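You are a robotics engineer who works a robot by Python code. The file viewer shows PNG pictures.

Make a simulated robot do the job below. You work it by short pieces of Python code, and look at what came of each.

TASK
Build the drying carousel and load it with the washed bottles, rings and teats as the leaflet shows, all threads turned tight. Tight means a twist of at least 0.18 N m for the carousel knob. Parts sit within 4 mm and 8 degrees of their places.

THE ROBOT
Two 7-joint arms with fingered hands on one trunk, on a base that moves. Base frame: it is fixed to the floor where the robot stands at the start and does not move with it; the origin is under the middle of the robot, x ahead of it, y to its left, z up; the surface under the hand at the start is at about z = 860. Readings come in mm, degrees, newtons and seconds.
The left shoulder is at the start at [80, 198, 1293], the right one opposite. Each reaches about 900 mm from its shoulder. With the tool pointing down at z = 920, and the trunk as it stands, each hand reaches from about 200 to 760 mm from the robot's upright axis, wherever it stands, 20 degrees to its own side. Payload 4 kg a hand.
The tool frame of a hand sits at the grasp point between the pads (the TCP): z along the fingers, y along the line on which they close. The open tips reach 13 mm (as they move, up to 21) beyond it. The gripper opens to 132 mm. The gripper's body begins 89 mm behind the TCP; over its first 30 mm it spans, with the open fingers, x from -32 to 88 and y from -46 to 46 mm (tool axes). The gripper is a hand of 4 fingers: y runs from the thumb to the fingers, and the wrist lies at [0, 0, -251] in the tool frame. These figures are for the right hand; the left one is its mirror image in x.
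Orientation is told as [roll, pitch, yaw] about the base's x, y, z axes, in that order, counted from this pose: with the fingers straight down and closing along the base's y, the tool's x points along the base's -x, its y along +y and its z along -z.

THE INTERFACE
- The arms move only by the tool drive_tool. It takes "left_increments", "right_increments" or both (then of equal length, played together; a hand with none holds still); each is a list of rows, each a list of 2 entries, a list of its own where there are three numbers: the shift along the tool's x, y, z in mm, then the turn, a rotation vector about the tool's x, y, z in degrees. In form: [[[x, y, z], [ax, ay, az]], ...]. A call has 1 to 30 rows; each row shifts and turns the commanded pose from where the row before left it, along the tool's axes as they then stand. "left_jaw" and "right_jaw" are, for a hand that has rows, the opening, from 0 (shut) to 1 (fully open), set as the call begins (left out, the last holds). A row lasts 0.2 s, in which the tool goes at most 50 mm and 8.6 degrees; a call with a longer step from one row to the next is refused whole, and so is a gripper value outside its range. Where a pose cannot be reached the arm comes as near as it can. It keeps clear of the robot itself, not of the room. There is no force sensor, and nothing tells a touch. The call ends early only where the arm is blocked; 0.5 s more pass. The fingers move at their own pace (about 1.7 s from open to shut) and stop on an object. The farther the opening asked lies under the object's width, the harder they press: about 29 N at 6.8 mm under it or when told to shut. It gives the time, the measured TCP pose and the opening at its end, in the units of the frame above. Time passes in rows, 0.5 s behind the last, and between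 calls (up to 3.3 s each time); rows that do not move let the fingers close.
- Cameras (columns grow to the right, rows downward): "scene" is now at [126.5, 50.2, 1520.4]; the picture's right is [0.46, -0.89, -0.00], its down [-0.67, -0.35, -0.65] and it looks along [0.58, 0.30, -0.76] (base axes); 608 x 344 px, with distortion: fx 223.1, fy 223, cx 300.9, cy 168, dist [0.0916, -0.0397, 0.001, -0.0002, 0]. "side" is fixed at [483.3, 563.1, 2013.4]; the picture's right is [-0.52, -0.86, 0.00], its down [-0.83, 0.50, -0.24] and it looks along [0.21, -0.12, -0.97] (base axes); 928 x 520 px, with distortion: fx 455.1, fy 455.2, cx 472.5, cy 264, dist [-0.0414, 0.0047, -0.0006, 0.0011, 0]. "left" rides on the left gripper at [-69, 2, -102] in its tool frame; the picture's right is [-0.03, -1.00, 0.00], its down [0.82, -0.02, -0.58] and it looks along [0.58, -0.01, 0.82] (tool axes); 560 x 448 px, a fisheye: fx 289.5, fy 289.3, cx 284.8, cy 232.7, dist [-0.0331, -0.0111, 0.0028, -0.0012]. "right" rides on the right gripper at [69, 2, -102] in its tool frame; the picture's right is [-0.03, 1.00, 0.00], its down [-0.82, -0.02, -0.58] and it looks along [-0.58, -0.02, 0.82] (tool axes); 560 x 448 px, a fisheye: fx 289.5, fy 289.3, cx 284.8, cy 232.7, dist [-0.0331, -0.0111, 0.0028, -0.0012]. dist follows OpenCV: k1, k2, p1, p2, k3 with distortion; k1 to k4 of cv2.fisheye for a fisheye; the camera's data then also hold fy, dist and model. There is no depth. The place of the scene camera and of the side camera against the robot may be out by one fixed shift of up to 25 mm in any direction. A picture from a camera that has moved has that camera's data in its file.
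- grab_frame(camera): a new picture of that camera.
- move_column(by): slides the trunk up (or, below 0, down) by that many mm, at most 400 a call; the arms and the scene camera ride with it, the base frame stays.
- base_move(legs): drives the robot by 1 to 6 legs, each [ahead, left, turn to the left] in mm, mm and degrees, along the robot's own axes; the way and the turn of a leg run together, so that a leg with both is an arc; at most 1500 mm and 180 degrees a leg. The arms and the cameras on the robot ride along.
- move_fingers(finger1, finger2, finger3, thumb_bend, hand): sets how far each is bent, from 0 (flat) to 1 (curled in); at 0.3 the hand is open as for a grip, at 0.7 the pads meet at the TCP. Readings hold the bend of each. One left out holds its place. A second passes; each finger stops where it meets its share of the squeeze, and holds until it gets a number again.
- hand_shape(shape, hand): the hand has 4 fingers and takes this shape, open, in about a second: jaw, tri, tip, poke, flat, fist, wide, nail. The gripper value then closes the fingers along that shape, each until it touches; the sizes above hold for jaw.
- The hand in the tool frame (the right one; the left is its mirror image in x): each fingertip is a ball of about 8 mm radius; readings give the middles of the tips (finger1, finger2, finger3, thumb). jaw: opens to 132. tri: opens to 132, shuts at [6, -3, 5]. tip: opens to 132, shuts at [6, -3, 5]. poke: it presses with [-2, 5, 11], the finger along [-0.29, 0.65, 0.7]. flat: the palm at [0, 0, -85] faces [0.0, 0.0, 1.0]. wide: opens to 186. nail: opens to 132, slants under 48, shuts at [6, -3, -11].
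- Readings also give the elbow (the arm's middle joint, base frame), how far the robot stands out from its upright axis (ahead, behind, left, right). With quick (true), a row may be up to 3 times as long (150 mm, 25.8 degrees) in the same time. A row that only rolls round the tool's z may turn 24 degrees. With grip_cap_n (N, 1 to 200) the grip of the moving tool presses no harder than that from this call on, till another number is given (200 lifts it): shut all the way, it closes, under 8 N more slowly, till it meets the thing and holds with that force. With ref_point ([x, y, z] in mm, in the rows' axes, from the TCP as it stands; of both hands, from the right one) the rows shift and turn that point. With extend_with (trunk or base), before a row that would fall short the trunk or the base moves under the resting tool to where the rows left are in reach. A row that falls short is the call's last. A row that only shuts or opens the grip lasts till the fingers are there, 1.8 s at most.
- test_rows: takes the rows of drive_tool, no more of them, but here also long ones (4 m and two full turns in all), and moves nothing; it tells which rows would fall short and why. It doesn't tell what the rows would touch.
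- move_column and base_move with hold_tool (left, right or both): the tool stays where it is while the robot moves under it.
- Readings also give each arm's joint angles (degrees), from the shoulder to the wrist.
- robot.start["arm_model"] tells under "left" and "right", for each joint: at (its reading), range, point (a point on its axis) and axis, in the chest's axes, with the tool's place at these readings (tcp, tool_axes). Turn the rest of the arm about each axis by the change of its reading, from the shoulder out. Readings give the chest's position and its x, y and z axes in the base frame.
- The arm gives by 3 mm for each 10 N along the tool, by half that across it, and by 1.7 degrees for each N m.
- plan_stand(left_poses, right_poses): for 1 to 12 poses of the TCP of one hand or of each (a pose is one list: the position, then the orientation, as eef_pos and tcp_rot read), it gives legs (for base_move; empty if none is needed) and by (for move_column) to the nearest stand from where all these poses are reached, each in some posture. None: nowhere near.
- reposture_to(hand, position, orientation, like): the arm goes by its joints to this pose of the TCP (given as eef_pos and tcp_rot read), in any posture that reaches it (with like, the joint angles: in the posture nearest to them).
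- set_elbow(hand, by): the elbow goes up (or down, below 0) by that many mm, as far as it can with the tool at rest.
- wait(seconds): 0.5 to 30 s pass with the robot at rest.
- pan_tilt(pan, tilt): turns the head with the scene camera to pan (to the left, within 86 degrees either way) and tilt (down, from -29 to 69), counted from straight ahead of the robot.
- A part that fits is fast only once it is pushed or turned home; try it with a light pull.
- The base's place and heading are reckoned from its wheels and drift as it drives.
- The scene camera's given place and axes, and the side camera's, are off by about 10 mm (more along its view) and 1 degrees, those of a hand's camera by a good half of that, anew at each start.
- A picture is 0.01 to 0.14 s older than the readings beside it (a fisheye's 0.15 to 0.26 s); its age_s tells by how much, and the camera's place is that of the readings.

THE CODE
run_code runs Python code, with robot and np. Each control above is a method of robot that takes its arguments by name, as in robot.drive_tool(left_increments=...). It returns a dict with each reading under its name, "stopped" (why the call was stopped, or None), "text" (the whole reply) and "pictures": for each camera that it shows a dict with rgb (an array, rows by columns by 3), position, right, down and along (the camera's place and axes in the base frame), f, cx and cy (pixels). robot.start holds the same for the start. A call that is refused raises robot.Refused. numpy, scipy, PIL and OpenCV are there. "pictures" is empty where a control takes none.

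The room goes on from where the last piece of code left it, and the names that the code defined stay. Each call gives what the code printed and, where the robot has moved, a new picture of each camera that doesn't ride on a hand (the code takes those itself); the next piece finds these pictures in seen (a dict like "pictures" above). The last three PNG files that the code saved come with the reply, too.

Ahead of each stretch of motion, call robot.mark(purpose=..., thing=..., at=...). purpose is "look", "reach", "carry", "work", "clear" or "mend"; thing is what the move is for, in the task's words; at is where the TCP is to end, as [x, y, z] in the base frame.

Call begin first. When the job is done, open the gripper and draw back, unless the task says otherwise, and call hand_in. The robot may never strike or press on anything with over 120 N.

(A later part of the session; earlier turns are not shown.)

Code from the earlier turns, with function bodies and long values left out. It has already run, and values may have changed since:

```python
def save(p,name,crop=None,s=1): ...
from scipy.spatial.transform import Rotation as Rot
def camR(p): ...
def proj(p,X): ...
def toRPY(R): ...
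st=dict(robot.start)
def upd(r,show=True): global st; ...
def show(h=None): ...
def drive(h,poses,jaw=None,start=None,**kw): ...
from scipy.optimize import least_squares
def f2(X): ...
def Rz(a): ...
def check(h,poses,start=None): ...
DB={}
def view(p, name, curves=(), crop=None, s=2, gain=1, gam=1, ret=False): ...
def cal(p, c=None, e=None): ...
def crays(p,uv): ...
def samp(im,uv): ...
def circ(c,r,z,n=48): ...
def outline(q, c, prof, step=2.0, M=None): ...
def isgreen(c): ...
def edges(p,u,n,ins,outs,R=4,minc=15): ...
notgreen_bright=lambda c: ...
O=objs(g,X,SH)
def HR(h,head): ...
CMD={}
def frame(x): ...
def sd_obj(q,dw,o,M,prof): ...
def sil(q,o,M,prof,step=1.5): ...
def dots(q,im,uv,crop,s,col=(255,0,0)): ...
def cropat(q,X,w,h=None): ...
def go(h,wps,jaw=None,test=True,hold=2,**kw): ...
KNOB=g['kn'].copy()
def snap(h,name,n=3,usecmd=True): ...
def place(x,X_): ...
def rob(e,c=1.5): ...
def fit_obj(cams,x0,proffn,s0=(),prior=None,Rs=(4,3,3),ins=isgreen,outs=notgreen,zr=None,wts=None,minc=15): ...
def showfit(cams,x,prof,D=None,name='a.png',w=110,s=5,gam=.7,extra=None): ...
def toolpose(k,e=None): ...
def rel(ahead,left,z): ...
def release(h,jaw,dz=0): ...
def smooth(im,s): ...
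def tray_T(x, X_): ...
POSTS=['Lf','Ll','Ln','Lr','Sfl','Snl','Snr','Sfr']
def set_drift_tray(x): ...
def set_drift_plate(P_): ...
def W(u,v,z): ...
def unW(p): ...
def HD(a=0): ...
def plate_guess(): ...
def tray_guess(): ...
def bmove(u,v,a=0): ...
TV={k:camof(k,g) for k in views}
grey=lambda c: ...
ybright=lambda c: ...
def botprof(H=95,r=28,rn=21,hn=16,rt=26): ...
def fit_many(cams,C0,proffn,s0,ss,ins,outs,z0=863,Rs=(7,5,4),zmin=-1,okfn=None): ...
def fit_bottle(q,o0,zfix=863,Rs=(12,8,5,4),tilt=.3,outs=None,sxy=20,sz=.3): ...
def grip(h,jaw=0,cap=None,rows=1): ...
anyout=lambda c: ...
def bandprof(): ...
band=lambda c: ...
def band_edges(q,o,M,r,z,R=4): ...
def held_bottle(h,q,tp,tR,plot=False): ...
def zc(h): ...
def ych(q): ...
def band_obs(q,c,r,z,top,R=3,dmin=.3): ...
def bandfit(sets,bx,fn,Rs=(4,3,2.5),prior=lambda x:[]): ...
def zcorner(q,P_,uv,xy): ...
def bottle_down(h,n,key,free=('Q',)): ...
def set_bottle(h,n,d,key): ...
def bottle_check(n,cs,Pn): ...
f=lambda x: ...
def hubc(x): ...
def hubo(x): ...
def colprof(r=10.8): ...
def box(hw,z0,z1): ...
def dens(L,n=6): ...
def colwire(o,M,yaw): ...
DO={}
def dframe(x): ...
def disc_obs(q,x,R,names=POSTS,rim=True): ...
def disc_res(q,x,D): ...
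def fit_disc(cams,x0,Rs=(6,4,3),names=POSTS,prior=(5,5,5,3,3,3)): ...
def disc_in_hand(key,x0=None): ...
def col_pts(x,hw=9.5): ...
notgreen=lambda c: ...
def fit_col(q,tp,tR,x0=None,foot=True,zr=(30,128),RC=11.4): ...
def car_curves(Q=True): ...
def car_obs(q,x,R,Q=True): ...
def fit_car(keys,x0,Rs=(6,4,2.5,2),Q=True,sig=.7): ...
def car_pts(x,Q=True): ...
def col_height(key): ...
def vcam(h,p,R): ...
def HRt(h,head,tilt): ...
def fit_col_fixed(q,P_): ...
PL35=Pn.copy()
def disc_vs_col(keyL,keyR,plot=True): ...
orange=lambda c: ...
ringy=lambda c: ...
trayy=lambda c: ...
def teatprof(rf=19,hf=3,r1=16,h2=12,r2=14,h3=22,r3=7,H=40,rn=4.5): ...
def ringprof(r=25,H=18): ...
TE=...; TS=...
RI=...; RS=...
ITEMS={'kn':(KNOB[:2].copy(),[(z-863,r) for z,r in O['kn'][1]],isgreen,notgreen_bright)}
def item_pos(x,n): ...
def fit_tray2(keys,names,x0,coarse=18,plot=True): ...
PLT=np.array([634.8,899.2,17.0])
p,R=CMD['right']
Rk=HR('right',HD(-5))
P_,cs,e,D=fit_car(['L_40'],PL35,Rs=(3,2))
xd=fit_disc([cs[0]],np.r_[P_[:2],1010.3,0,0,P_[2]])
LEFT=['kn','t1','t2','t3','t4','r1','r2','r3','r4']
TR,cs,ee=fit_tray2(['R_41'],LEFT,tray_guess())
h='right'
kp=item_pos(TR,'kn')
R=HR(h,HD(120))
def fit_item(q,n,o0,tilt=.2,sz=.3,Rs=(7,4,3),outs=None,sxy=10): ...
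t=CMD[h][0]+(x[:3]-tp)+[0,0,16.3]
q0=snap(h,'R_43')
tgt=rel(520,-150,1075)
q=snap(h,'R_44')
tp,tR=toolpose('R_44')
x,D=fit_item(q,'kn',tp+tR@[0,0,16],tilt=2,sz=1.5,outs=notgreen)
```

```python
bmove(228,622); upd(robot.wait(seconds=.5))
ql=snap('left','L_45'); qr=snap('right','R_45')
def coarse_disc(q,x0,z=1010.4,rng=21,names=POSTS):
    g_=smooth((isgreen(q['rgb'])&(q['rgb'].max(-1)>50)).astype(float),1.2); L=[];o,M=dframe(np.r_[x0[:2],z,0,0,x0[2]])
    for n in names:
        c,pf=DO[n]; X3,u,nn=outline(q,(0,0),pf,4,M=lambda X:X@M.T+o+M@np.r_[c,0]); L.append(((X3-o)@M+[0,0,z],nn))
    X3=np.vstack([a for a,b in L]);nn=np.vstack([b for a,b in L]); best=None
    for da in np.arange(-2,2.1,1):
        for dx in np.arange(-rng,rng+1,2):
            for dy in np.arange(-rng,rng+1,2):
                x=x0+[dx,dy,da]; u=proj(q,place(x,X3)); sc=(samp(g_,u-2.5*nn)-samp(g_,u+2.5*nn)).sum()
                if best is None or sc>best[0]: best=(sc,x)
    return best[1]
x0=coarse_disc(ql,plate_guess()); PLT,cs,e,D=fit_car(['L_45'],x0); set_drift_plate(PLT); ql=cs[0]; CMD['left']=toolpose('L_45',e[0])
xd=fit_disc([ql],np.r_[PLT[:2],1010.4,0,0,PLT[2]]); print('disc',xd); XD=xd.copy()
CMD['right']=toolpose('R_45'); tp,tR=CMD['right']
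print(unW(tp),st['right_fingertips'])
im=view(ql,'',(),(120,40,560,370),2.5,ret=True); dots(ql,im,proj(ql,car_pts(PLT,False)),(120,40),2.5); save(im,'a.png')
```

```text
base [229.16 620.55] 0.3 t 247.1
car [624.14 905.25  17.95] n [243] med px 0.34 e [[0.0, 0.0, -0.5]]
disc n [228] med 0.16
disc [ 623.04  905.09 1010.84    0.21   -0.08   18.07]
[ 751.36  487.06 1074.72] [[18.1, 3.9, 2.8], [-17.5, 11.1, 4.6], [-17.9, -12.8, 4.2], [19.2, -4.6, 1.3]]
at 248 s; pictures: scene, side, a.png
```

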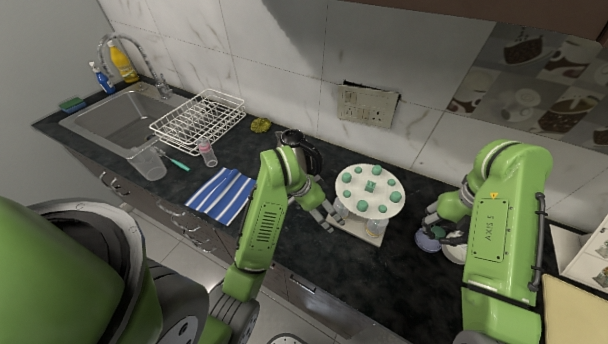

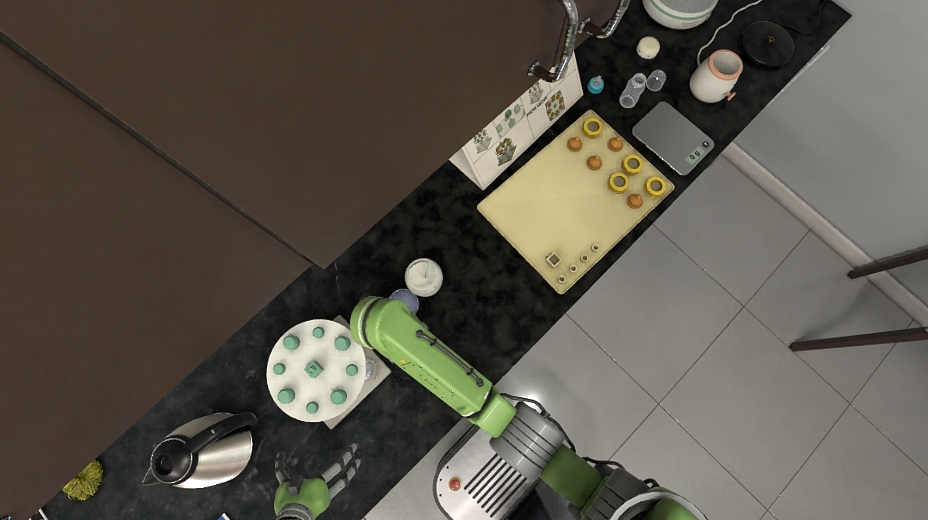

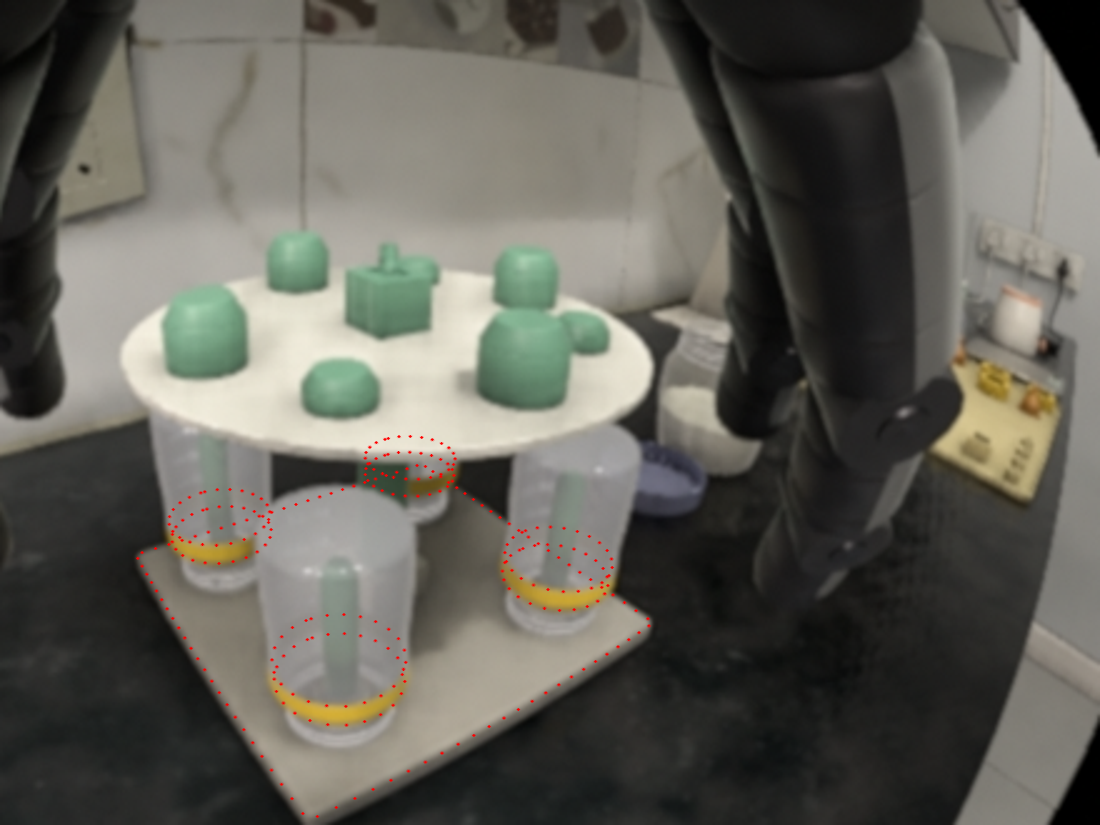

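```python
h='right'; HK=np.array([-1.2,-1.0,15.]); HEAD=HD(208); R=HR(h,HEAD); t=np.r_[XD[:2],1057]-R@HK
go(h,[(t+[0,0,6],R),(t,R)],v=24,blend=.5,hold=3); show(h)
KP=[(0,15.2),(16.5,15.2),(18.3,12.5),(19.8,7),(20.4,.5)]
def knob_state(tag,x0=None,plot=True):
    ql=snap('left','L_'+tag); qr=snap('right','R_'+tag,usecmd=False)
    xl=fit_disc([ql],XD,Rs=(4,3)); xr=fit_disc([qr],XD,Rs=(8,5,3),prior=(5,5,5,.3,.3,3))
    # both cameras in the disc's frame
    def indisc(q,x):
        o,M=dframe(x); q=dict(q); q['position']=M.T@(q['position']-o)
        for a in('right','down','along'): q[a]=M.T@q[a]
        return q
    tp,tR=toolpose('R_'+tag); o,M=dframe(xr); tpd=M.T@(tp-o); tRd=M.T@tR
    return indisc(ql,xl),indisc(qr,xr),tpd,tRd,xl,xr
dl,dr,tpd,tRd,xl,xr=knob_state('46'); print(xl,xr,tpd,toRPY(tRd))
k0=tpd+tRd@HK
prior=lambda x:np.r_[(x[:3]-k0)/2,x[3:5]/5]
xk,D=fit_obj([dl,dr],np.r_[k0,0,0],lambda:KP,(),prior,Rs=(4,3,3),outs=notgreen); print('knob in disc frame',xk,[len(d[1]) for d in D])
a=showfit([dl],xk,KP,D[:1],None,w=70,s=10,gam=.8,extra=circ((0,0),3.8,39,12)); b=showfit([dr],xk,KP,D[1:],None,w=140,s=5,gam=.7); save(np.hstack([a,b]),'a.png')
```

```text
right [623.9, 907.4, 1072.1] [0.2, -0.1, -133.6] w 7.3 q [-24.3, 42.9, 44.5, 18.0, 130.6, 133.2, -142.6] el [401.7, 697.7, 1279.5]
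t 251.1 base [52.5, 664.8, 18.7] chest [55.3, 668.1, 1373.4]
disc n [224] med 0.15
disc n [342] med 0.23
[ 623.8   904.73 1011.4     0.28   -0.06   18.14] [ 623.94  906.16 1010.81    0.22    0.     18.18] [ 0.15  1.64 60.8 ] [   0.32   -0.22 -151.75]
knob in disc frame [-2.3   2.06 46.08  3.11 -1.82] [24, 71]
at 251 s; pictures: scene, side, a.png
```

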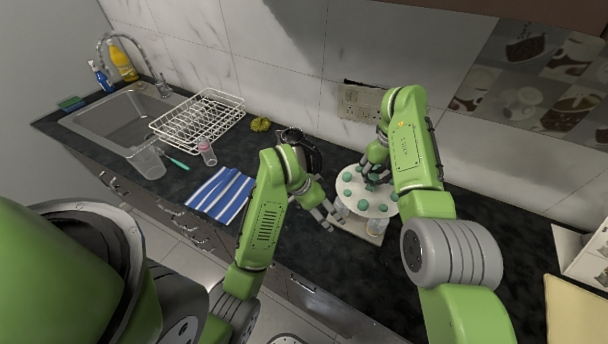

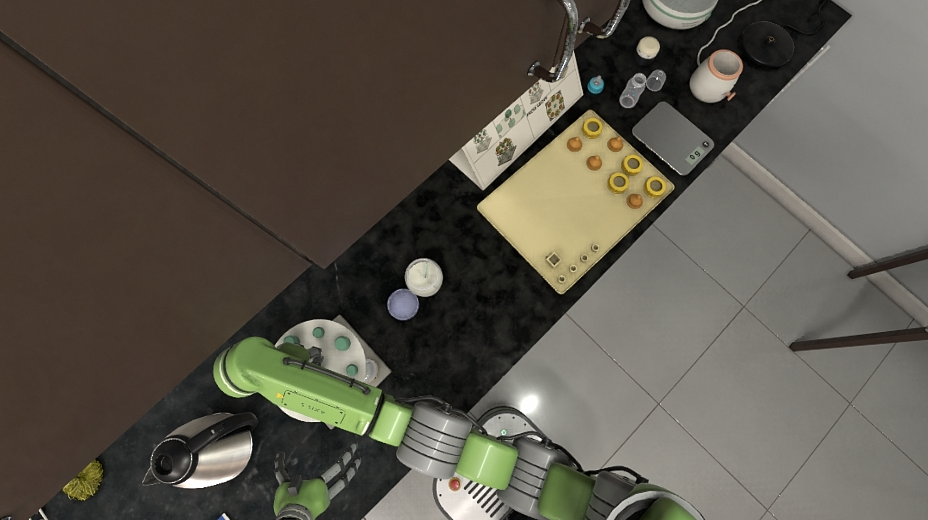

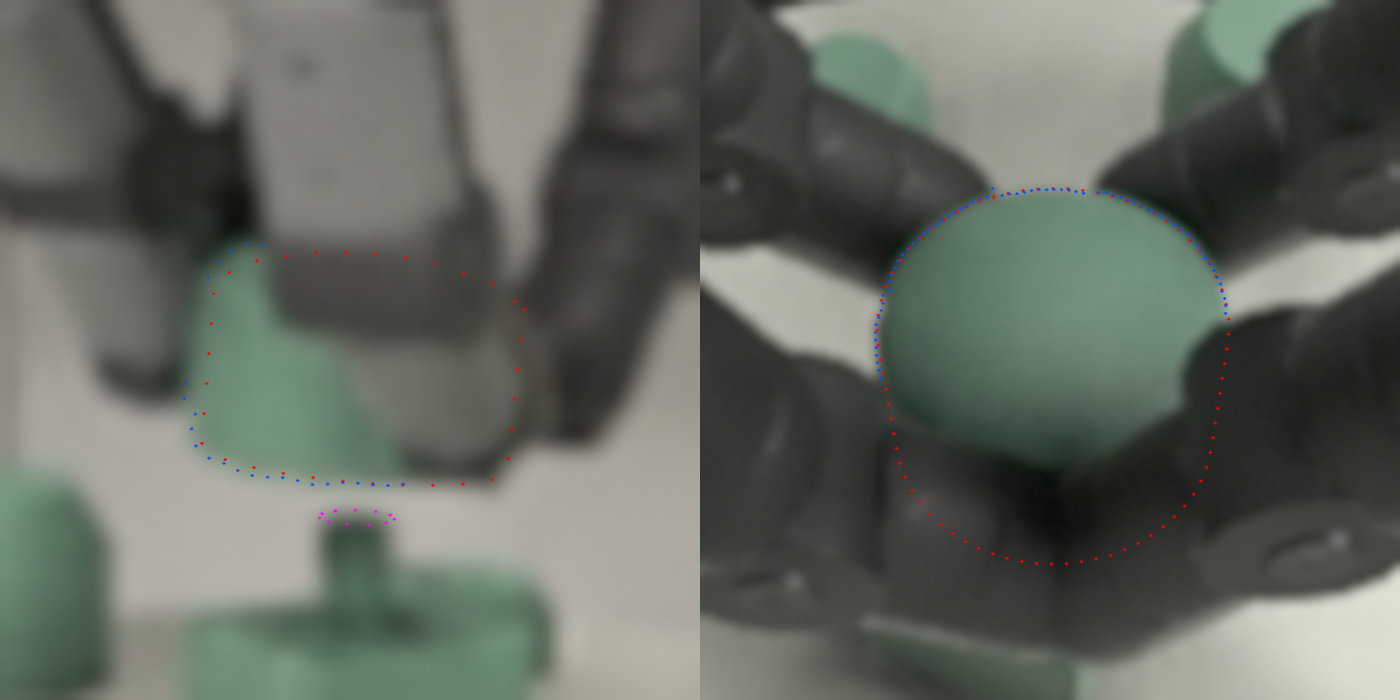

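```python
def knobprof(r=15.7,hs=16.5,H=20.4): return [(0,r),(hs,r),(hs+.47*(H-hs),r*.82),(hs+.85*(H-hs),r*.46),(H,.5)]
cams=[TV[k] for k in('R_0','R_a','R_c','R_r','R_t','R_1b','L_1','L_4','L_23','L_r')]
KC,KS,D=fit_many(cams,[KNOB[:2]],knobprof,np.array([15.5,16.5,20.4]),np.array([1,2,2]),isgreen,notgreen_bright,Rs=(4,3)); print(KC,KS)
prior=lambda x:np.r_[(x[:3]-k0)/2,x[3:5]/5,(x[5:]-KS)/[.3,.7,.7]]
xk,D=fit_obj([dl,dr],xk[:5],knobprof,KS,prior,Rs=(4,3,3),outs=notgreen,wts=[1.5,.6]); print('knob in disc frame',xk,[len(d[1]) for d in D])
a=showfit([dl],xk,knobprof(*xk[5:]),D[:1],None,w=56,s=10,gam=.8,extra=circ((0,0),3.8,39,12)); b=showfit([dr],xk,knobprof(*xk[5:]),D[1:],None,w=112,s=5,gam=.7); save(np.hstack([a,b]),'a.png')
```

```text
n [368] med 0.21
[[622.44  80.41]] [15.27 17.4  20.4 ]
knob in disc frame [-1.04  2.34 46.26  1.43 -3.08 15.34 17.48 20.82] [32, 74]
at 251 s; pictures: a.png
```

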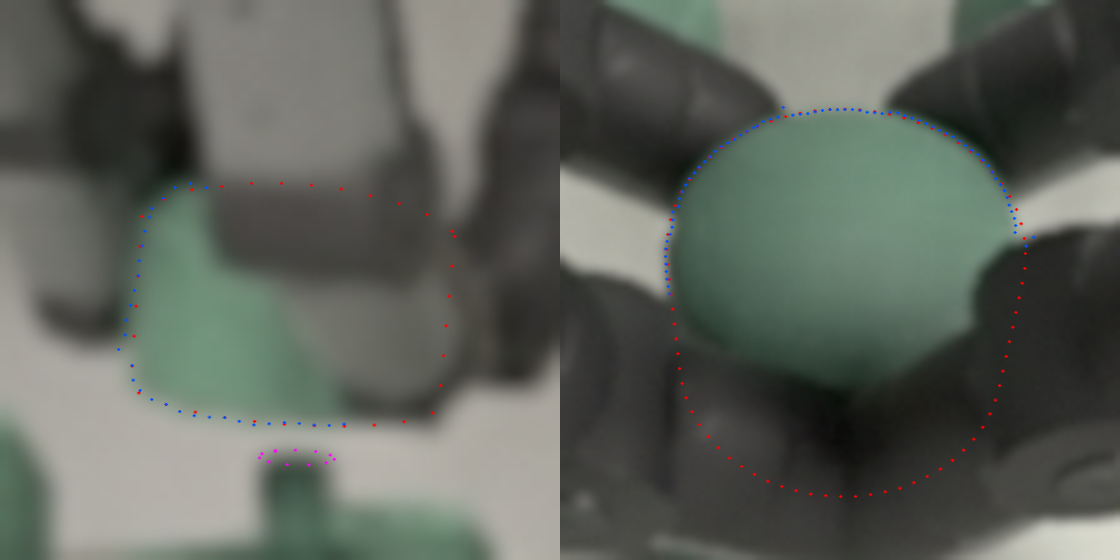

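```python
od,Md=dframe(xr); tp,tR=toolpose('R_46')
kb=od+Md@np.array([-1.3,2.25,46.2]); Mk=Md@frame([0,0,0,2.1,-2.6])[1]
HK=tR.T@(kb-tp); AK=tR.T@Mk[:,2]; print(HK,AK)
Rc=CMD[h][1]; fix=Rot.from_rotvec(np.cross(tR@AK,[0,0,1])).as_matrix()
R1=Rz(18)@fix@Rc
AX=CMD[h][0]+Rc@HK+(od+Md@np.array([0,0,46.2])-kb); AX[2]=CMD[h][0][2]+(Rc@HK)[2]-46.2   # command-frame place of the disc's origin
def kpose(z,ang): 
    R=Rz(-ang)@R1; return AX+[0,0,z]-R@HK,R
go(h,[kpose(43,0),kpose(35,0)],v=2.5,w=6); show(h); print(CMD[h][0],st[h+'_fingertips'])
def knob_meas(tag,guess,plot=True):
    dl,dr,tpd,tRd,xl,xr=knob_state(tag); k0=tpd+tRd@HK; a=tRd@AK
    prior=lambda x:np.r_[(x[:3]-k0)/2,(x[3:5]-np.degrees([-a[1],a[0]]))/3]
    pf=knobprof(15.3,17.5,20.7)
    xk,D=fit_obj([dl,dr],np.r_[k0,0,0],lambda:pf,(),prior,Rs=(4,3,3),outs=notgreen,wts=[1.5,.6])
    print('by hand',k0,'fit',xk,[len(d[1]) for d in D],'disc yaw L',xl[5].round(2),'hand yaw in disc',toRPY(tRd)[2].round(2))
    if plot:
        a=showfit([dl],xk,pf,None,None,w=56,s=10,gam=.8); b=showfit([dr],xk,pf,None,None,w=140,s=4,gam=.7); save(np.hstack([a,b]),'a.png')
    return xk,tpd,tRd
xk,tpd,tRd=knob_meas('47',35)
```

```text
[-0.93 -1.31 14.59] [-0.06  0.02 -1.  ]
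right [626.0, 906.6, 1062.8] [0.8, -3.5, -115.5] w 6.7 q [-24.8, 48.4, 39.7, 13.2, 130.2, 131.1, -159.1] el [404.5, 708.1, 1289.2]
t 253.6 base [52.5, 664.8, 18.7] chest [53.8, 668.6, 1371.0]
[ 626.73  904.92 1060.73] [[17.7, 0.6, 2.0], [-18.3, 11.0, 3.4], [-17.9, -12.8, 4.2], [19.7, -3.5, 1.6]]
disc n [218] med 0.14
disc n [424] med 0.26
by hand [-0.39 -0.45 36.15] fit [-0.29 -0.42 35.83  0.56 -2.94] [34, 73] disc yaw L 18.14 hand yaw in disc -133.7
at 254 s; pictures: scene, side, a.png
```

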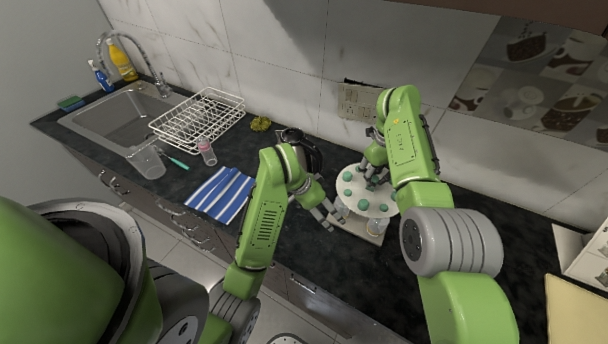

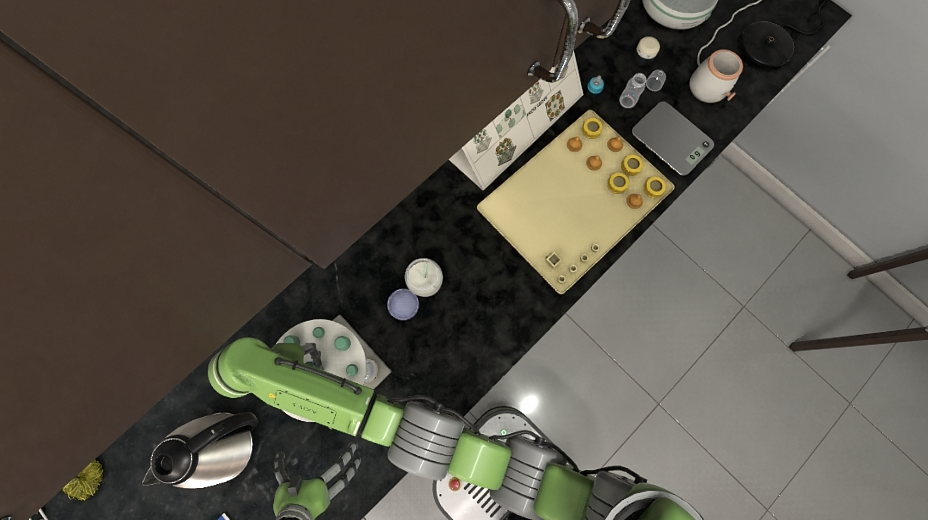

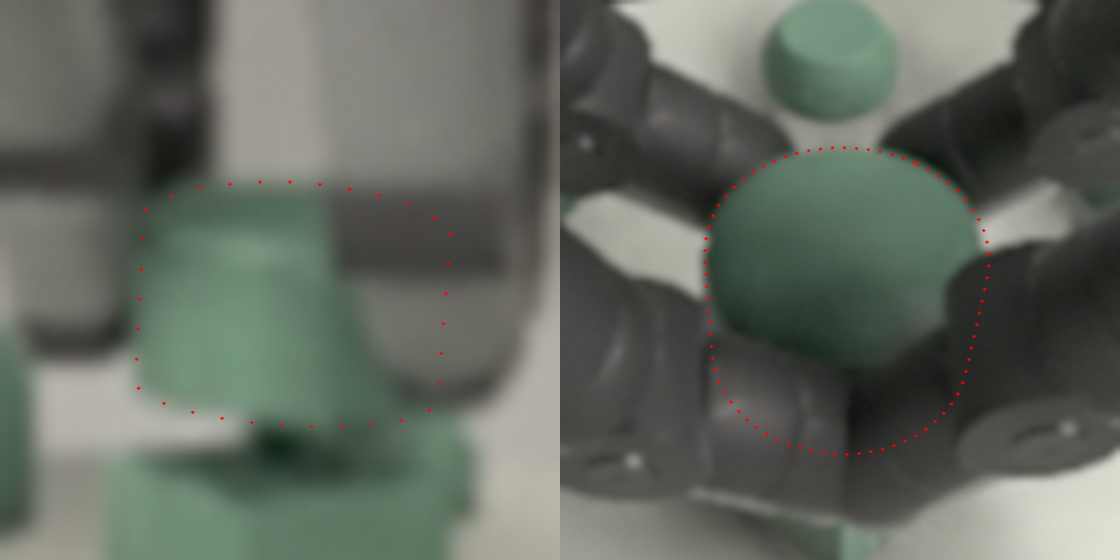

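```python
def turn(a0,a1,z0,z1,step=8.2,hold=2):
    n=int(np.ceil(abs(a1-a0)/step)); PP=[kpose(z0+(z1-z0)*(i+1)/n,a0+(a1-a0)*(i+1)/n) for i in range(n)]; PP+=[PP[-1]]*hold
    s0=CMD[h]
    assert check(h,PP,s0)
    r=drive(h,PP,start=s0); CMD[h]=PP[-1]; print(st[h+'_joint angles'],st[h+'_fingertips'])
robot.mark(purpose='work',thing='carousel knob',at=kpose(28,0)[0].tolist())
go(h,[kpose(33.8,0)],hold=0) if False else None
turn(0,170,33.8,32.4)
xk,tpd,tRd=knob_meas('48',33)
```

```text
[-22.9, 44.5, 19.3, 52.3, 120.9, 150.4, -3.3] [[18.0, 0.8, 0.6], [-18.3, 11.0, 3.4], [-18.3, -13.8, 4.8], [19.7, -3.5, 1.6]]
disc n [214] med 0.15
disc n [366] med 0.22
by hand [-0.65 -0.81 33.53] fit [-0.49 -0.54 33.2  -0.57  4.23] [33, 74] disc yaw L 18.15 hand yaw in disc 56.62
at 258 s; pictures: scene, side, a.png
```

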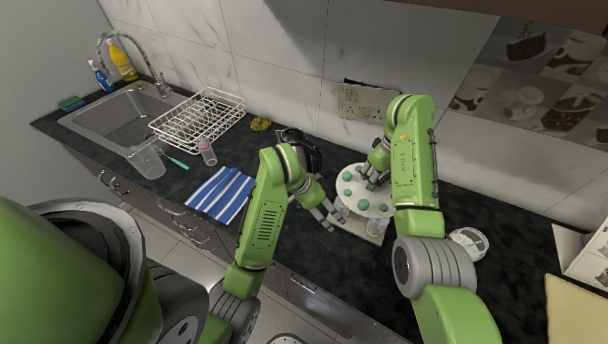

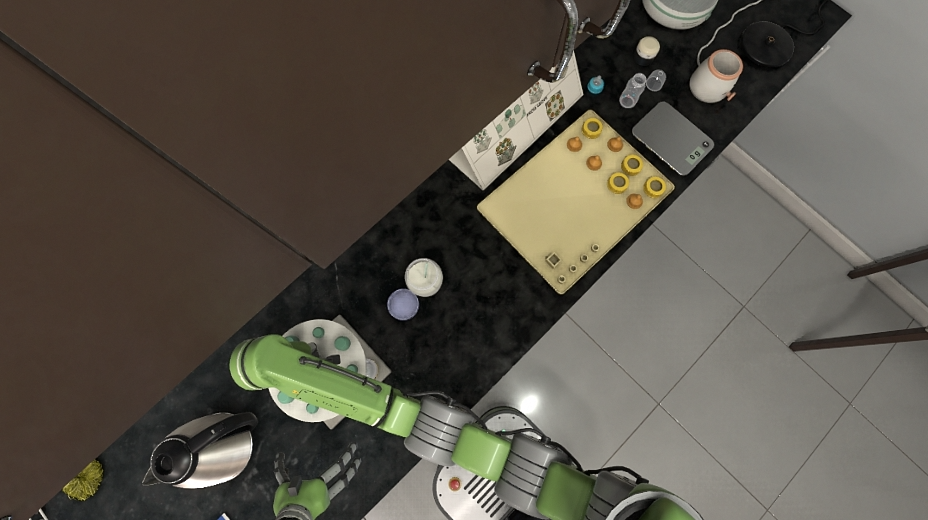

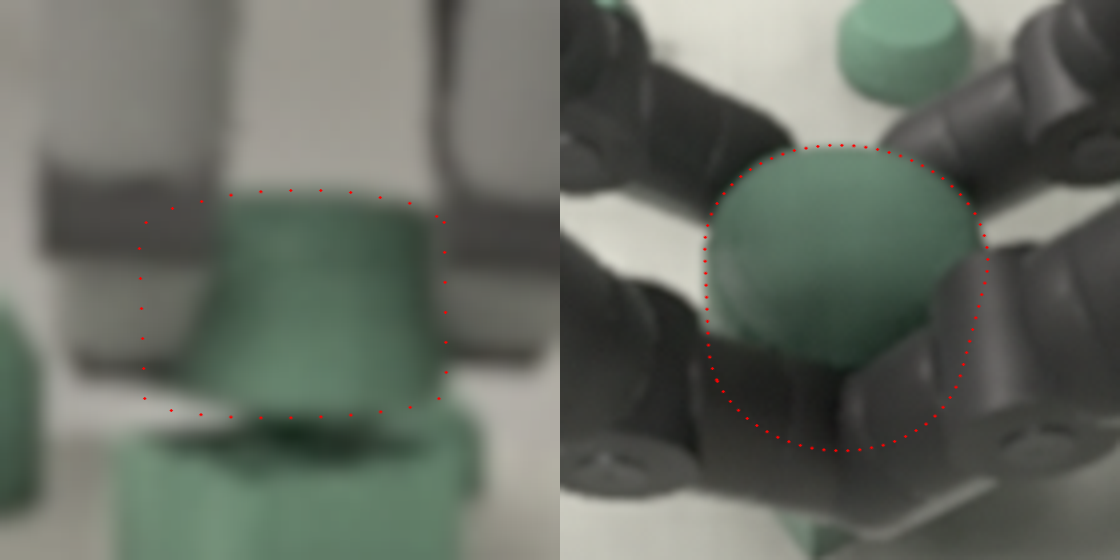

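```python
go(h,[kpose(28.9,170)],v=2); print(st[h+'_fingertips'])
xk,tpd,tRd=knob_meas('49',30)
```

```text
[[17.7, 2.1, 1.7], [-18.3, 11.0, 3.4], [-17.8, -13.3, 5.2], [19.7, -3.5, 1.6]]
disc n [214] med 0.15
disc n [374] med 0.24
by hand [-0.76 -0.1  31.36] fit [-0.28 -0.14 31.53 -0.9  -0.04] [23, 78] disc yaw L 18.16 hand yaw in disc 56.11
at 259 s; pictures: scene, side, a.png
```

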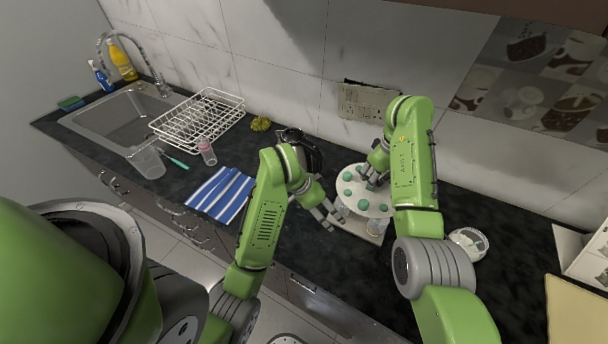

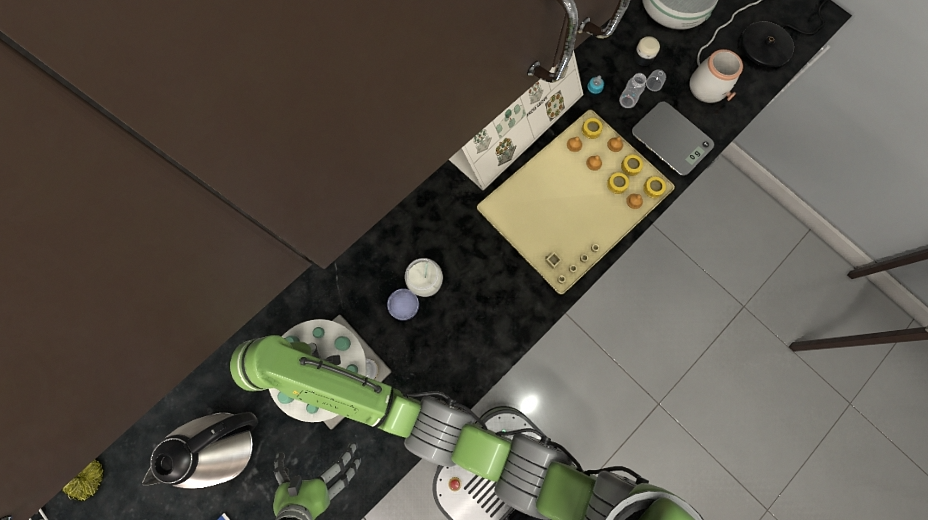

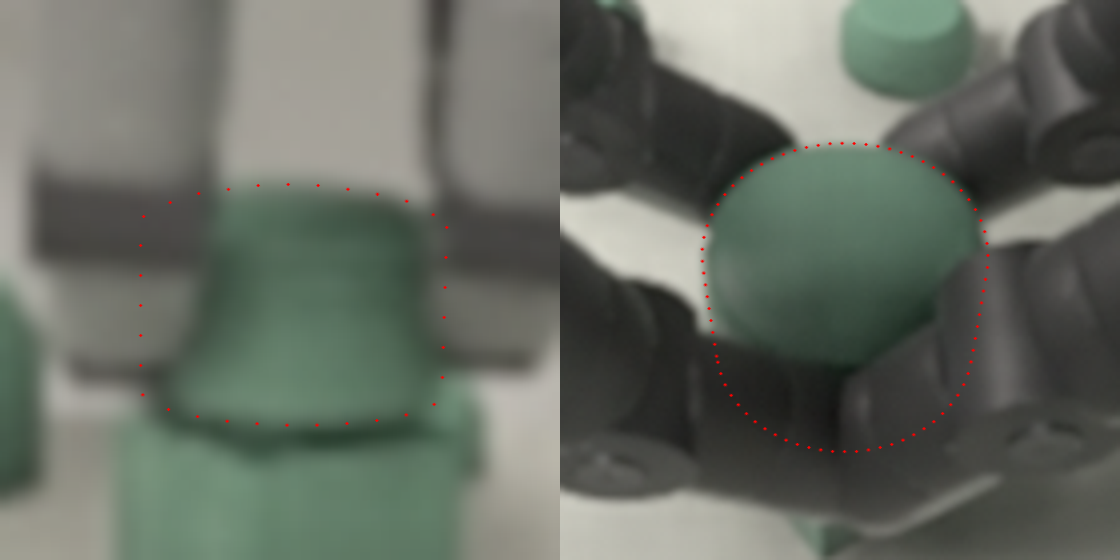

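```python
turn(170,335,28.9,27.7)
xk,tpd,tRd=knob_meas('50',30)
```

```text
[-25.3, 58.9, -4.0, 58.9, 111.0, 154.5, 157.4] [[18.0, 2.8, 2.5], [-18.3, 11.0, 3.4], [-17.8, -13.3, 5.2], [20.2, -3.1, 1.2]]
disc n [218] med 0.17
disc n [405] med 0.23
by hand [-0.12 -0.3  29.92] fit [-0.18  0.04 31.49 -2.05  1.84] [30, 77] disc yaw L 18.19 hand yaw in disc -108.69
at 264 s; pictures: scene, side, a.png
```

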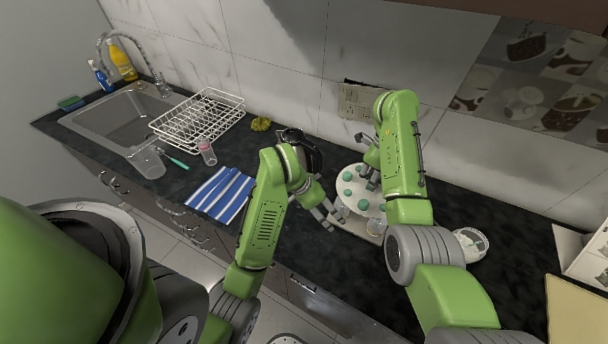

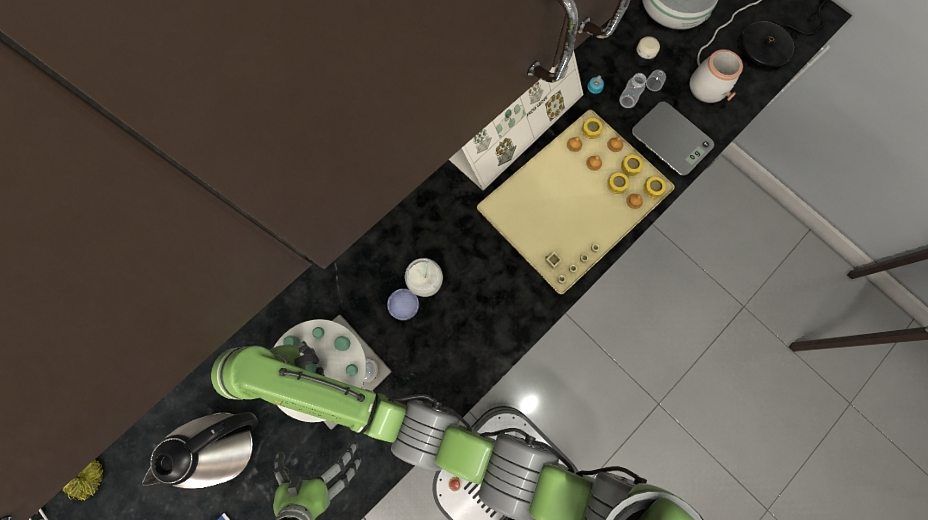

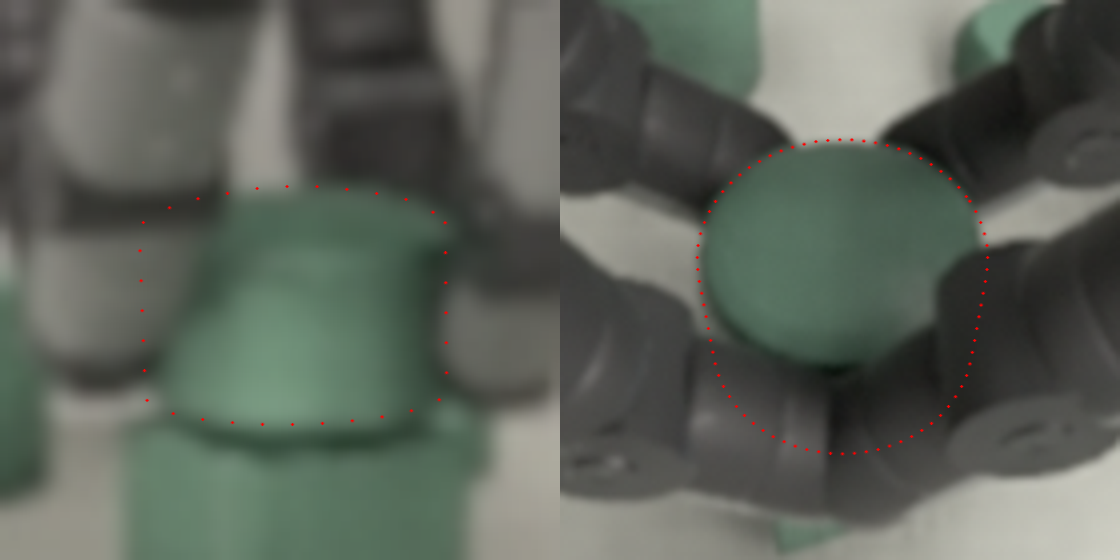

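```python
dl=cal(DB['L_50']); od,Md=dframe(XD); cr=cropat(dl,[od+[0,0,36]],50,56); print(cr)
save(np.hstack([view(cal(DB[k]),'',(),cr,8,gam=.9,ret=True) for k in('L_45','L_48','L_49','L_50')]),'a.png')
def vprof(k,dx=(-2,3)):
    im=np.rot90(DB[k]['rgb'],2); xc=(cr[0]+cr[2])//2
    return im[cr[1]:cr[3],xc+dx[0]:xc+dx[1]].mean(1)
for k in('L_48','L_49','L_50'): print(k,np.round(vprof(k)[:,1]).astype(int)[8:44].tolist())
```

```text
(250, 112, 300, 168)
L_48 [143, 140, 124, 100, 83, 79, 81, 84, 85, 84, 82, 82, 83, 84, 85, 87, 90, 94, 98, 101, 105, 108, 109, 107, 94, 69, 43, 34, 42, 55, 69, 85, 101, 110, 111, 111]
L_49 [145, 146, 144, 133, 114, 97, 89, 85, 83, 83, 84, 83, 81, 82, 85, 87, 89, 92, 96, 100, 103, 106, 108, 109, 112, 115, 114, 102, 82, 62, 61, 77, 97, 110, 114, 114]
L_50 [101, 104, 108, 110, 103, 90, 81, 81, 81, 82, 87, 94, 97, 96, 99, 106, 112, 115, 119, 122, 124, 125, 126, 127, 130, 132, 133, 127, 106, 74, 61, 72, 89, 100, 103, 102]
at 264 s; pictures: a.png
```

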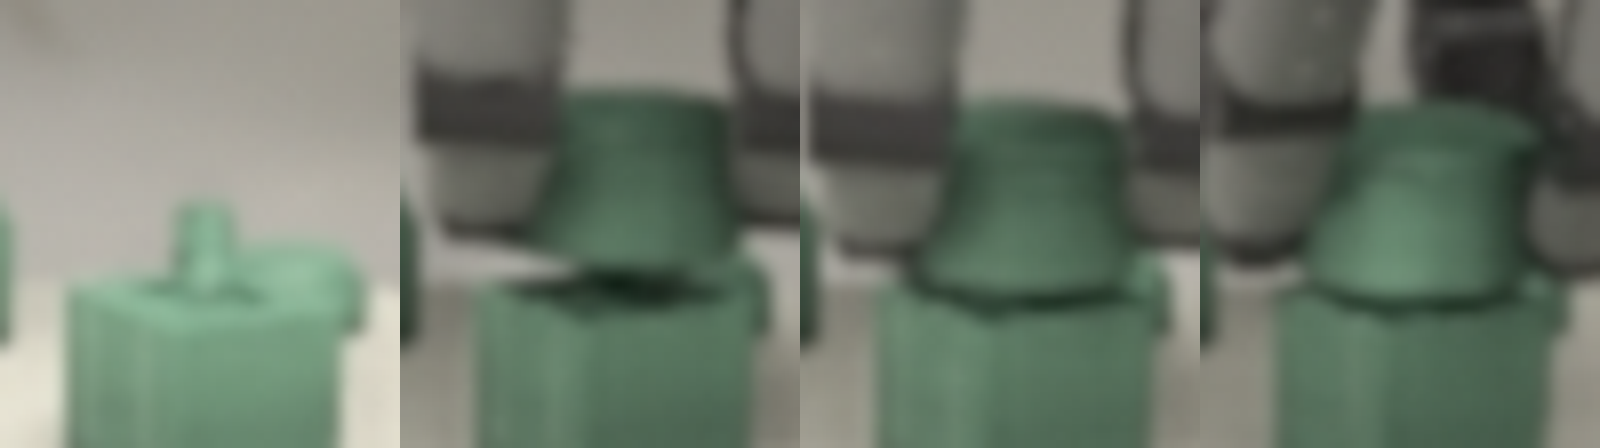

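```python
# command-frame place of the axis, from the hand's measured place in the disc frame
od,Md=dframe(XD); AXc=CMD[h][0]-Md@tpd; AXc[2]=AX[2]+1.0-0; print(AX,AXc,CMD[h][0][2]-AX[2],tpd)
AXc[2]=AX[2]-1.0
hd_end=toRPY(CMD[h][1])[2]; print(hd_end,st[h+'_joint angles'])
def roll(deg,dz=0,step=22,jaw=None,cap=None,hold=0,pre=0):
    n=int(np.ceil(abs(deg)/step)); p,R=CMD[h]
    rows=[[[0,0,0],[0,0,0]]]*pre+[[[0,0,dz/n],[0,0,deg/n]]]*n+[[[0,0,0],[0,0,0]]]*hold
    t=robot.test_rows(right_increments=rows)['text']
    if 'fall short' in t: print(t); raise RuntimeError('reach')
    a={} if jaw is None else {'right_jaw':jaw}
    if cap: a['grip_cap_n']=cap
    r=upd(robot.drive_tool(right_increments=rows,**a)); CMD[h]=(p+R[:,2]*dz,R@Rz(deg))
release(h,0.24,dz=0)
go(h,[(AXc+[0,0,45.5],HR(h,hd_end+20))],w=8,hold=0)
roll(-295,hold=2); show(h)
dl,dr,tpd,tRd,xl,xr=knob_state('51'); print('hand in disc',tpd,toRPY(tRd))
pf=knobprof(15.3,17.5,20.7)
def knob_free(dl,dr,z0=31):
    xk,D=fit_obj([dl,dr],np.r_[0,0,z0,0,0],lambda:pf,(),lambda x:np.r_[x[:2]/.5,(x[2]-z0)/3,x[3:5]/1],Rs=(3,3),outs=notgreen,wts=[1.5,.6]); print('knob',xk); return xk
xk=knob_free(dl,dr)
a=showfit([dl],xk,pf,None,None,w=56,s=10,gam=.8); b=showfit([dr],xk,pf,None,None,w=140,s=4,gam=.7); save(np.hstack([a,b]),'a.png')
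```

```text
[ 624.94  903.77 1011.21] [ 625.07  904.24 1012.21] 42.22718143718339 [ 1.47  1.08 44.44]
-90.59943252162253 [-25.3, 58.9, -4.0, 58.9, 111.0, 154.5, 157.4]
right [623.9, 904.7, 1055.3] [0.2, -0.1, -135.5] w 31.7 q [-24.1, 41.8, 39.7, 24.7, 129.4, 135.0, -142.0] el [400.5, 698.9, 1255.5]
t 270.1 base [52.5, 664.8, 18.7] chest [54.8, 668.4, 1370.7]
disc n [209] med 0.15
disc n [384] med 0.27
hand in disc [-0.3  -1.17 44.57] [   0.32   -0.31 -154.97]
knob [-0.16 -0.18 30.73  0.39  0.12]
at 270 s; pictures: scene, side, a.png
```

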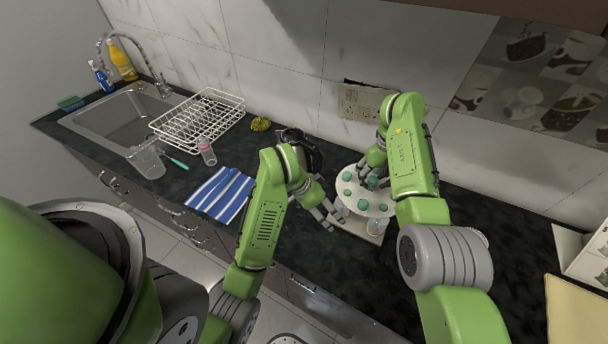

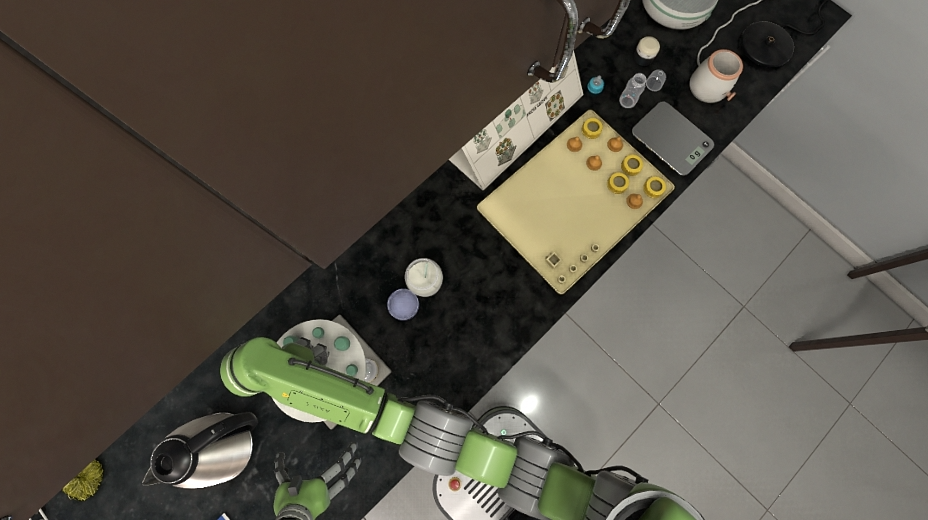

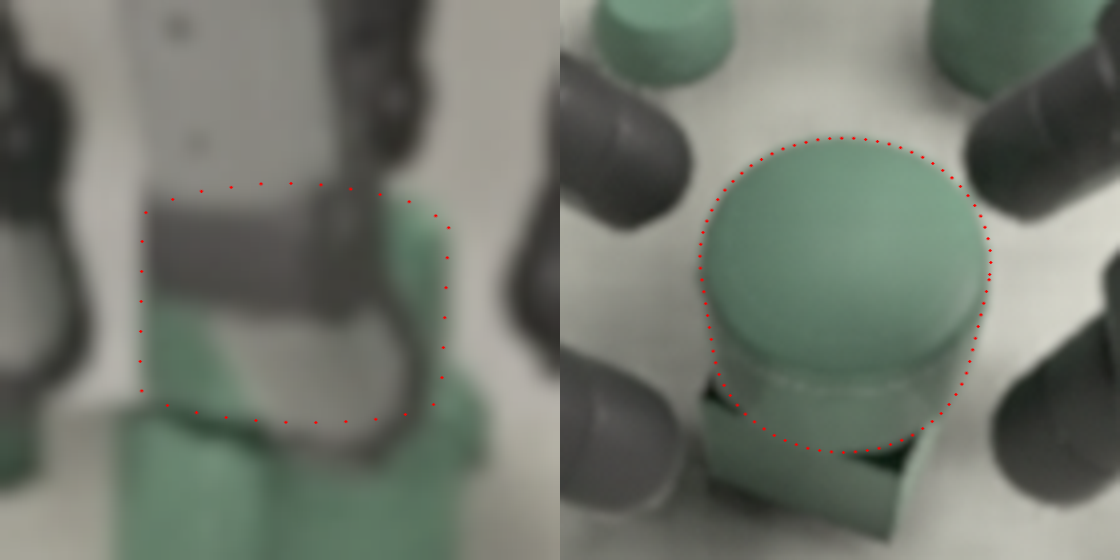

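```python
p,R=CMD[h]; go(h,[(p-Md@np.r_[tpd[:2],0],Rz(21)@R)],w=8.3,hold=0)
grip(h,0,10)
def gap_meas(tag,plot=True):
    dl,dr,tpd,tRd,xl,xr=knob_state(tag); xk=knob_free(dl,dr,30)
    print('hand in disc',tpd,'yaw',toRPY(tRd)[2].round(2),'cmd yaw',toRPY(CMD[h][1])[2].round(2),'read',st[h+'_tcp_rot'][2],'disc yaw',xl[5].round(2),st[h+'_fingertips'])
    print(np.round(vprof('L_'+tag)[:,1]).astype(int)[8:44].tolist())
    return xk
roll(155,dz=1.5,step=20,hold=2); gap_meas('52')
roll(165,dz=.6,step=20,hold=2); gap_meas('53'); show(h)
save(np.hstack([view(cal(DB[k]),'',(),cr,8,gam=.9,ret=True) for k in('L_50','L_52','L_53')]+[view(cal(DB['R_53']),'',(),(225,175,337,287),4,gam=.7,ret=True)]),'a.png')
```

```text
grip 8.0 [[17.8, 14.0, 4.9], [-18.0, 12.0, 5.8], [-17.9, -10.7, 6.1], [18.7, -13.8, 6.0]]
disc n [209] med 0.16
disc n [351] med 0.23
knob [-0.48 -0.44 30.91 -0.6  -0.18]
hand in disc [ 0.09  0.29 42.53] yaw 73.69 cmd yaw 90.4 read 90.2 disc yaw 18.03 [[18.3, 11.9, 4.5], [-18.2, 7.7, 3.5], [-17.4, -8.2, 4.8], [19.2, -11.7, 5.3]]
[87, 89, 92, 96, 98, 97, 94, 90, 84, 76, 68, 62, 60, 57, 56, 55, 56, 60, 66, 71, 71, 71, 73, 74, 77, 80, 83, 84, 81, 74, 72, 84, 101, 111, 114, 114]
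disc n [203] med 0.15
disc n [374] med 0.24
knob [-0.19 -0.09 29.88 -0.38  0.25]
hand in disc [-0.22 -0.52 42.05] yaw -91.9 cmd yaw -74.6 read -74.7 disc yaw 16.91 [[18.3, 11.9, 4.5], [-17.9, 9.2, 5.4], [-17.4, -8.2, 4.8], [19.2, -11.7, 5.3]]
[104, 101, 98, 95, 92, 87, 81, 71, 56, 42, 39, 42, 49, 61, 74, 81, 81, 80, 79, 79, 79, 77, 77, 78, 78, 76, 74, 74, 74, 68, 56, 58, 79, 96, 104, 106]
right [623.5, 906.4, 1052.6] [0.2, -0.2, -74.7] w 6.0 q [-24.1, 56.4, -2.8, 61.8, 114.5, 154.2, 142.2] el [409.8, 706.0, 1210.0]
t 277.4 base [52.4, 664.7, 18.7] chest [54.0, 668.4, 1371.6]
at 277 s; pictures: scene, side, a.png
```

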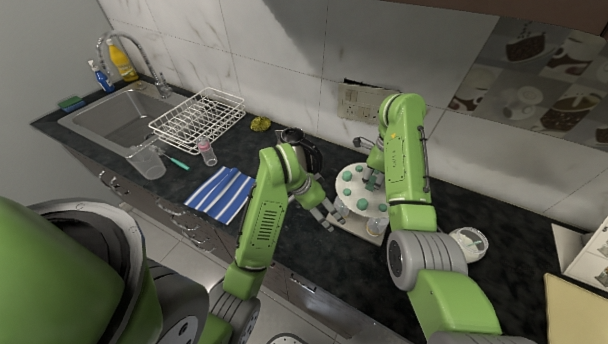

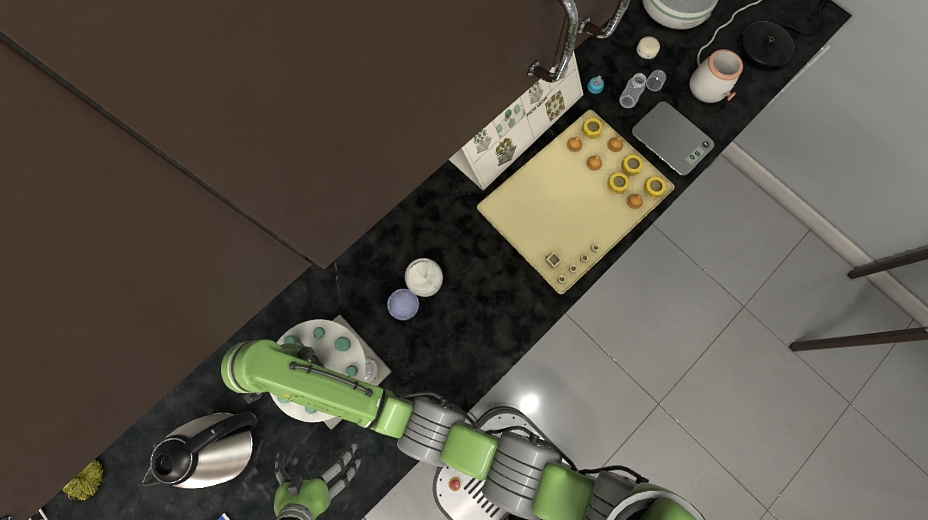

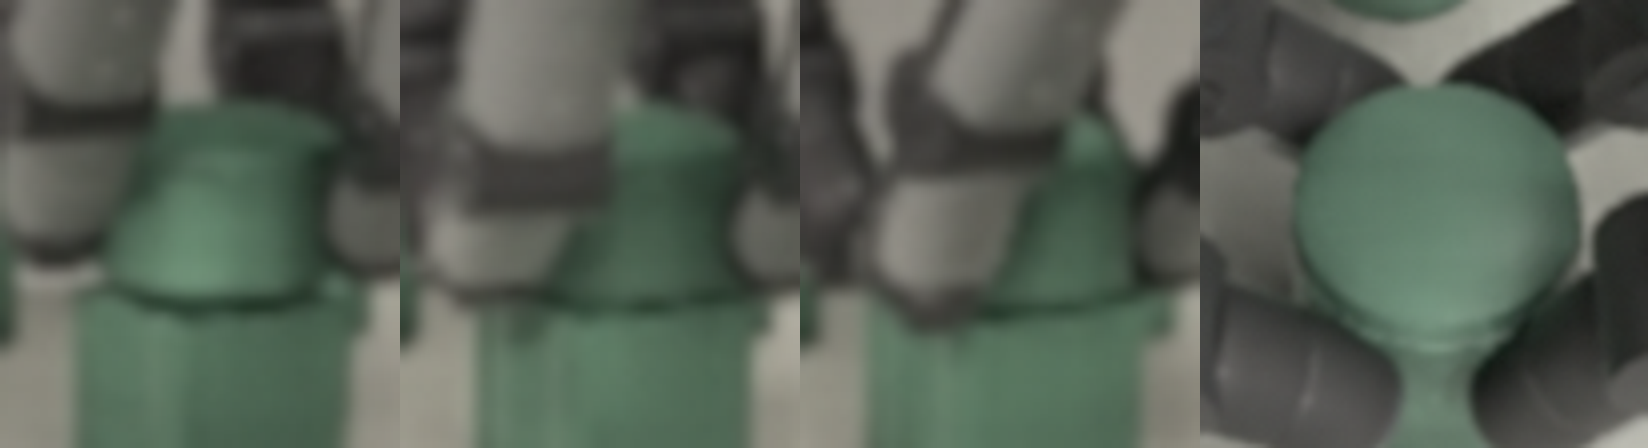

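```python
print('plate yaw',[fit_car([k],PLT,Rs=(3,2))[0][2].round(2) for k in('L_51','L_53')])
release(h,0.24)
roll(-305,dz=-2.2,hold=2)
dl,dr,tpd,tRd,xl,xr=knob_state('54'); print('hand in disc',tpd,'disc yaw',xl[5],st[h+'_joint angles']); xk=knob_free(dl,dr,30)
grip(h,0,10)
roll(145,dz=.5,step=20,hold=2); gap_meas('55')
save(np.hstack([view(cal(DB[k]),'',(),cr,8,gam=.9,ret=True) for k in('L_54','L_55')]+[view(cal(DB[k]),'',(),(215,175,345,315),3.2,gam=.7,ret=True) for k in('R_51','R_54')]),'a.png')
```

```text
car [624.6  904.62  17.84] n [241] med px 0.35 e [[0.0, 0.0, -0.5]]
car [625.18 904.92  17.87] n [239] med px 0.33 e [[0.0, 0.0, -0.5]]
plate yaw [np.float64(17.84), np.float64(17.87)]
disc n [203] med 0.15
disc n [371] med 0.27
hand in disc [-0.93 -0.75 44.48] disc yaw 16.909435159070465 [-24.2, 42.0, 41.4, 22.2, 130.1, 133.8, -147.2]
knob [ 0.11 -0.1  29.66 -0.05  0.13]
grip 10.9 [[18.2, 14.5, 5.3], [-18.9, 9.9, 6.2], [-17.8, -13.0, 6.3], [18.1, -16.2, 5.1]]
disc n [208] med 0.14
disc n [352] med 0.24
knob [-0.2   0.03 29.37 -0.17 -0.08]
hand in disc [-0.69  0.83 42.88] yaw 69.06 cmd yaw 85.4 read 85.4 disc yaw 16.88 [[18.7, 10.1, 3.7], [-17.9, 7.1, 4.3], [-18.7, -8.3, 4.2], [18.7, -12.9, 4.5]]
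[138, 139, 141, 143, 144, 135, 111, 89, 82, 82, 82, 79, 75, 70, 67, 66, 67, 70, 73, 76, 79, 83, 86, 87, 88, 91, 92, 93, 93, 87, 77, 80, 93, 102, 105, 106]
at 286 s; pictures: scene, side, a.png
```

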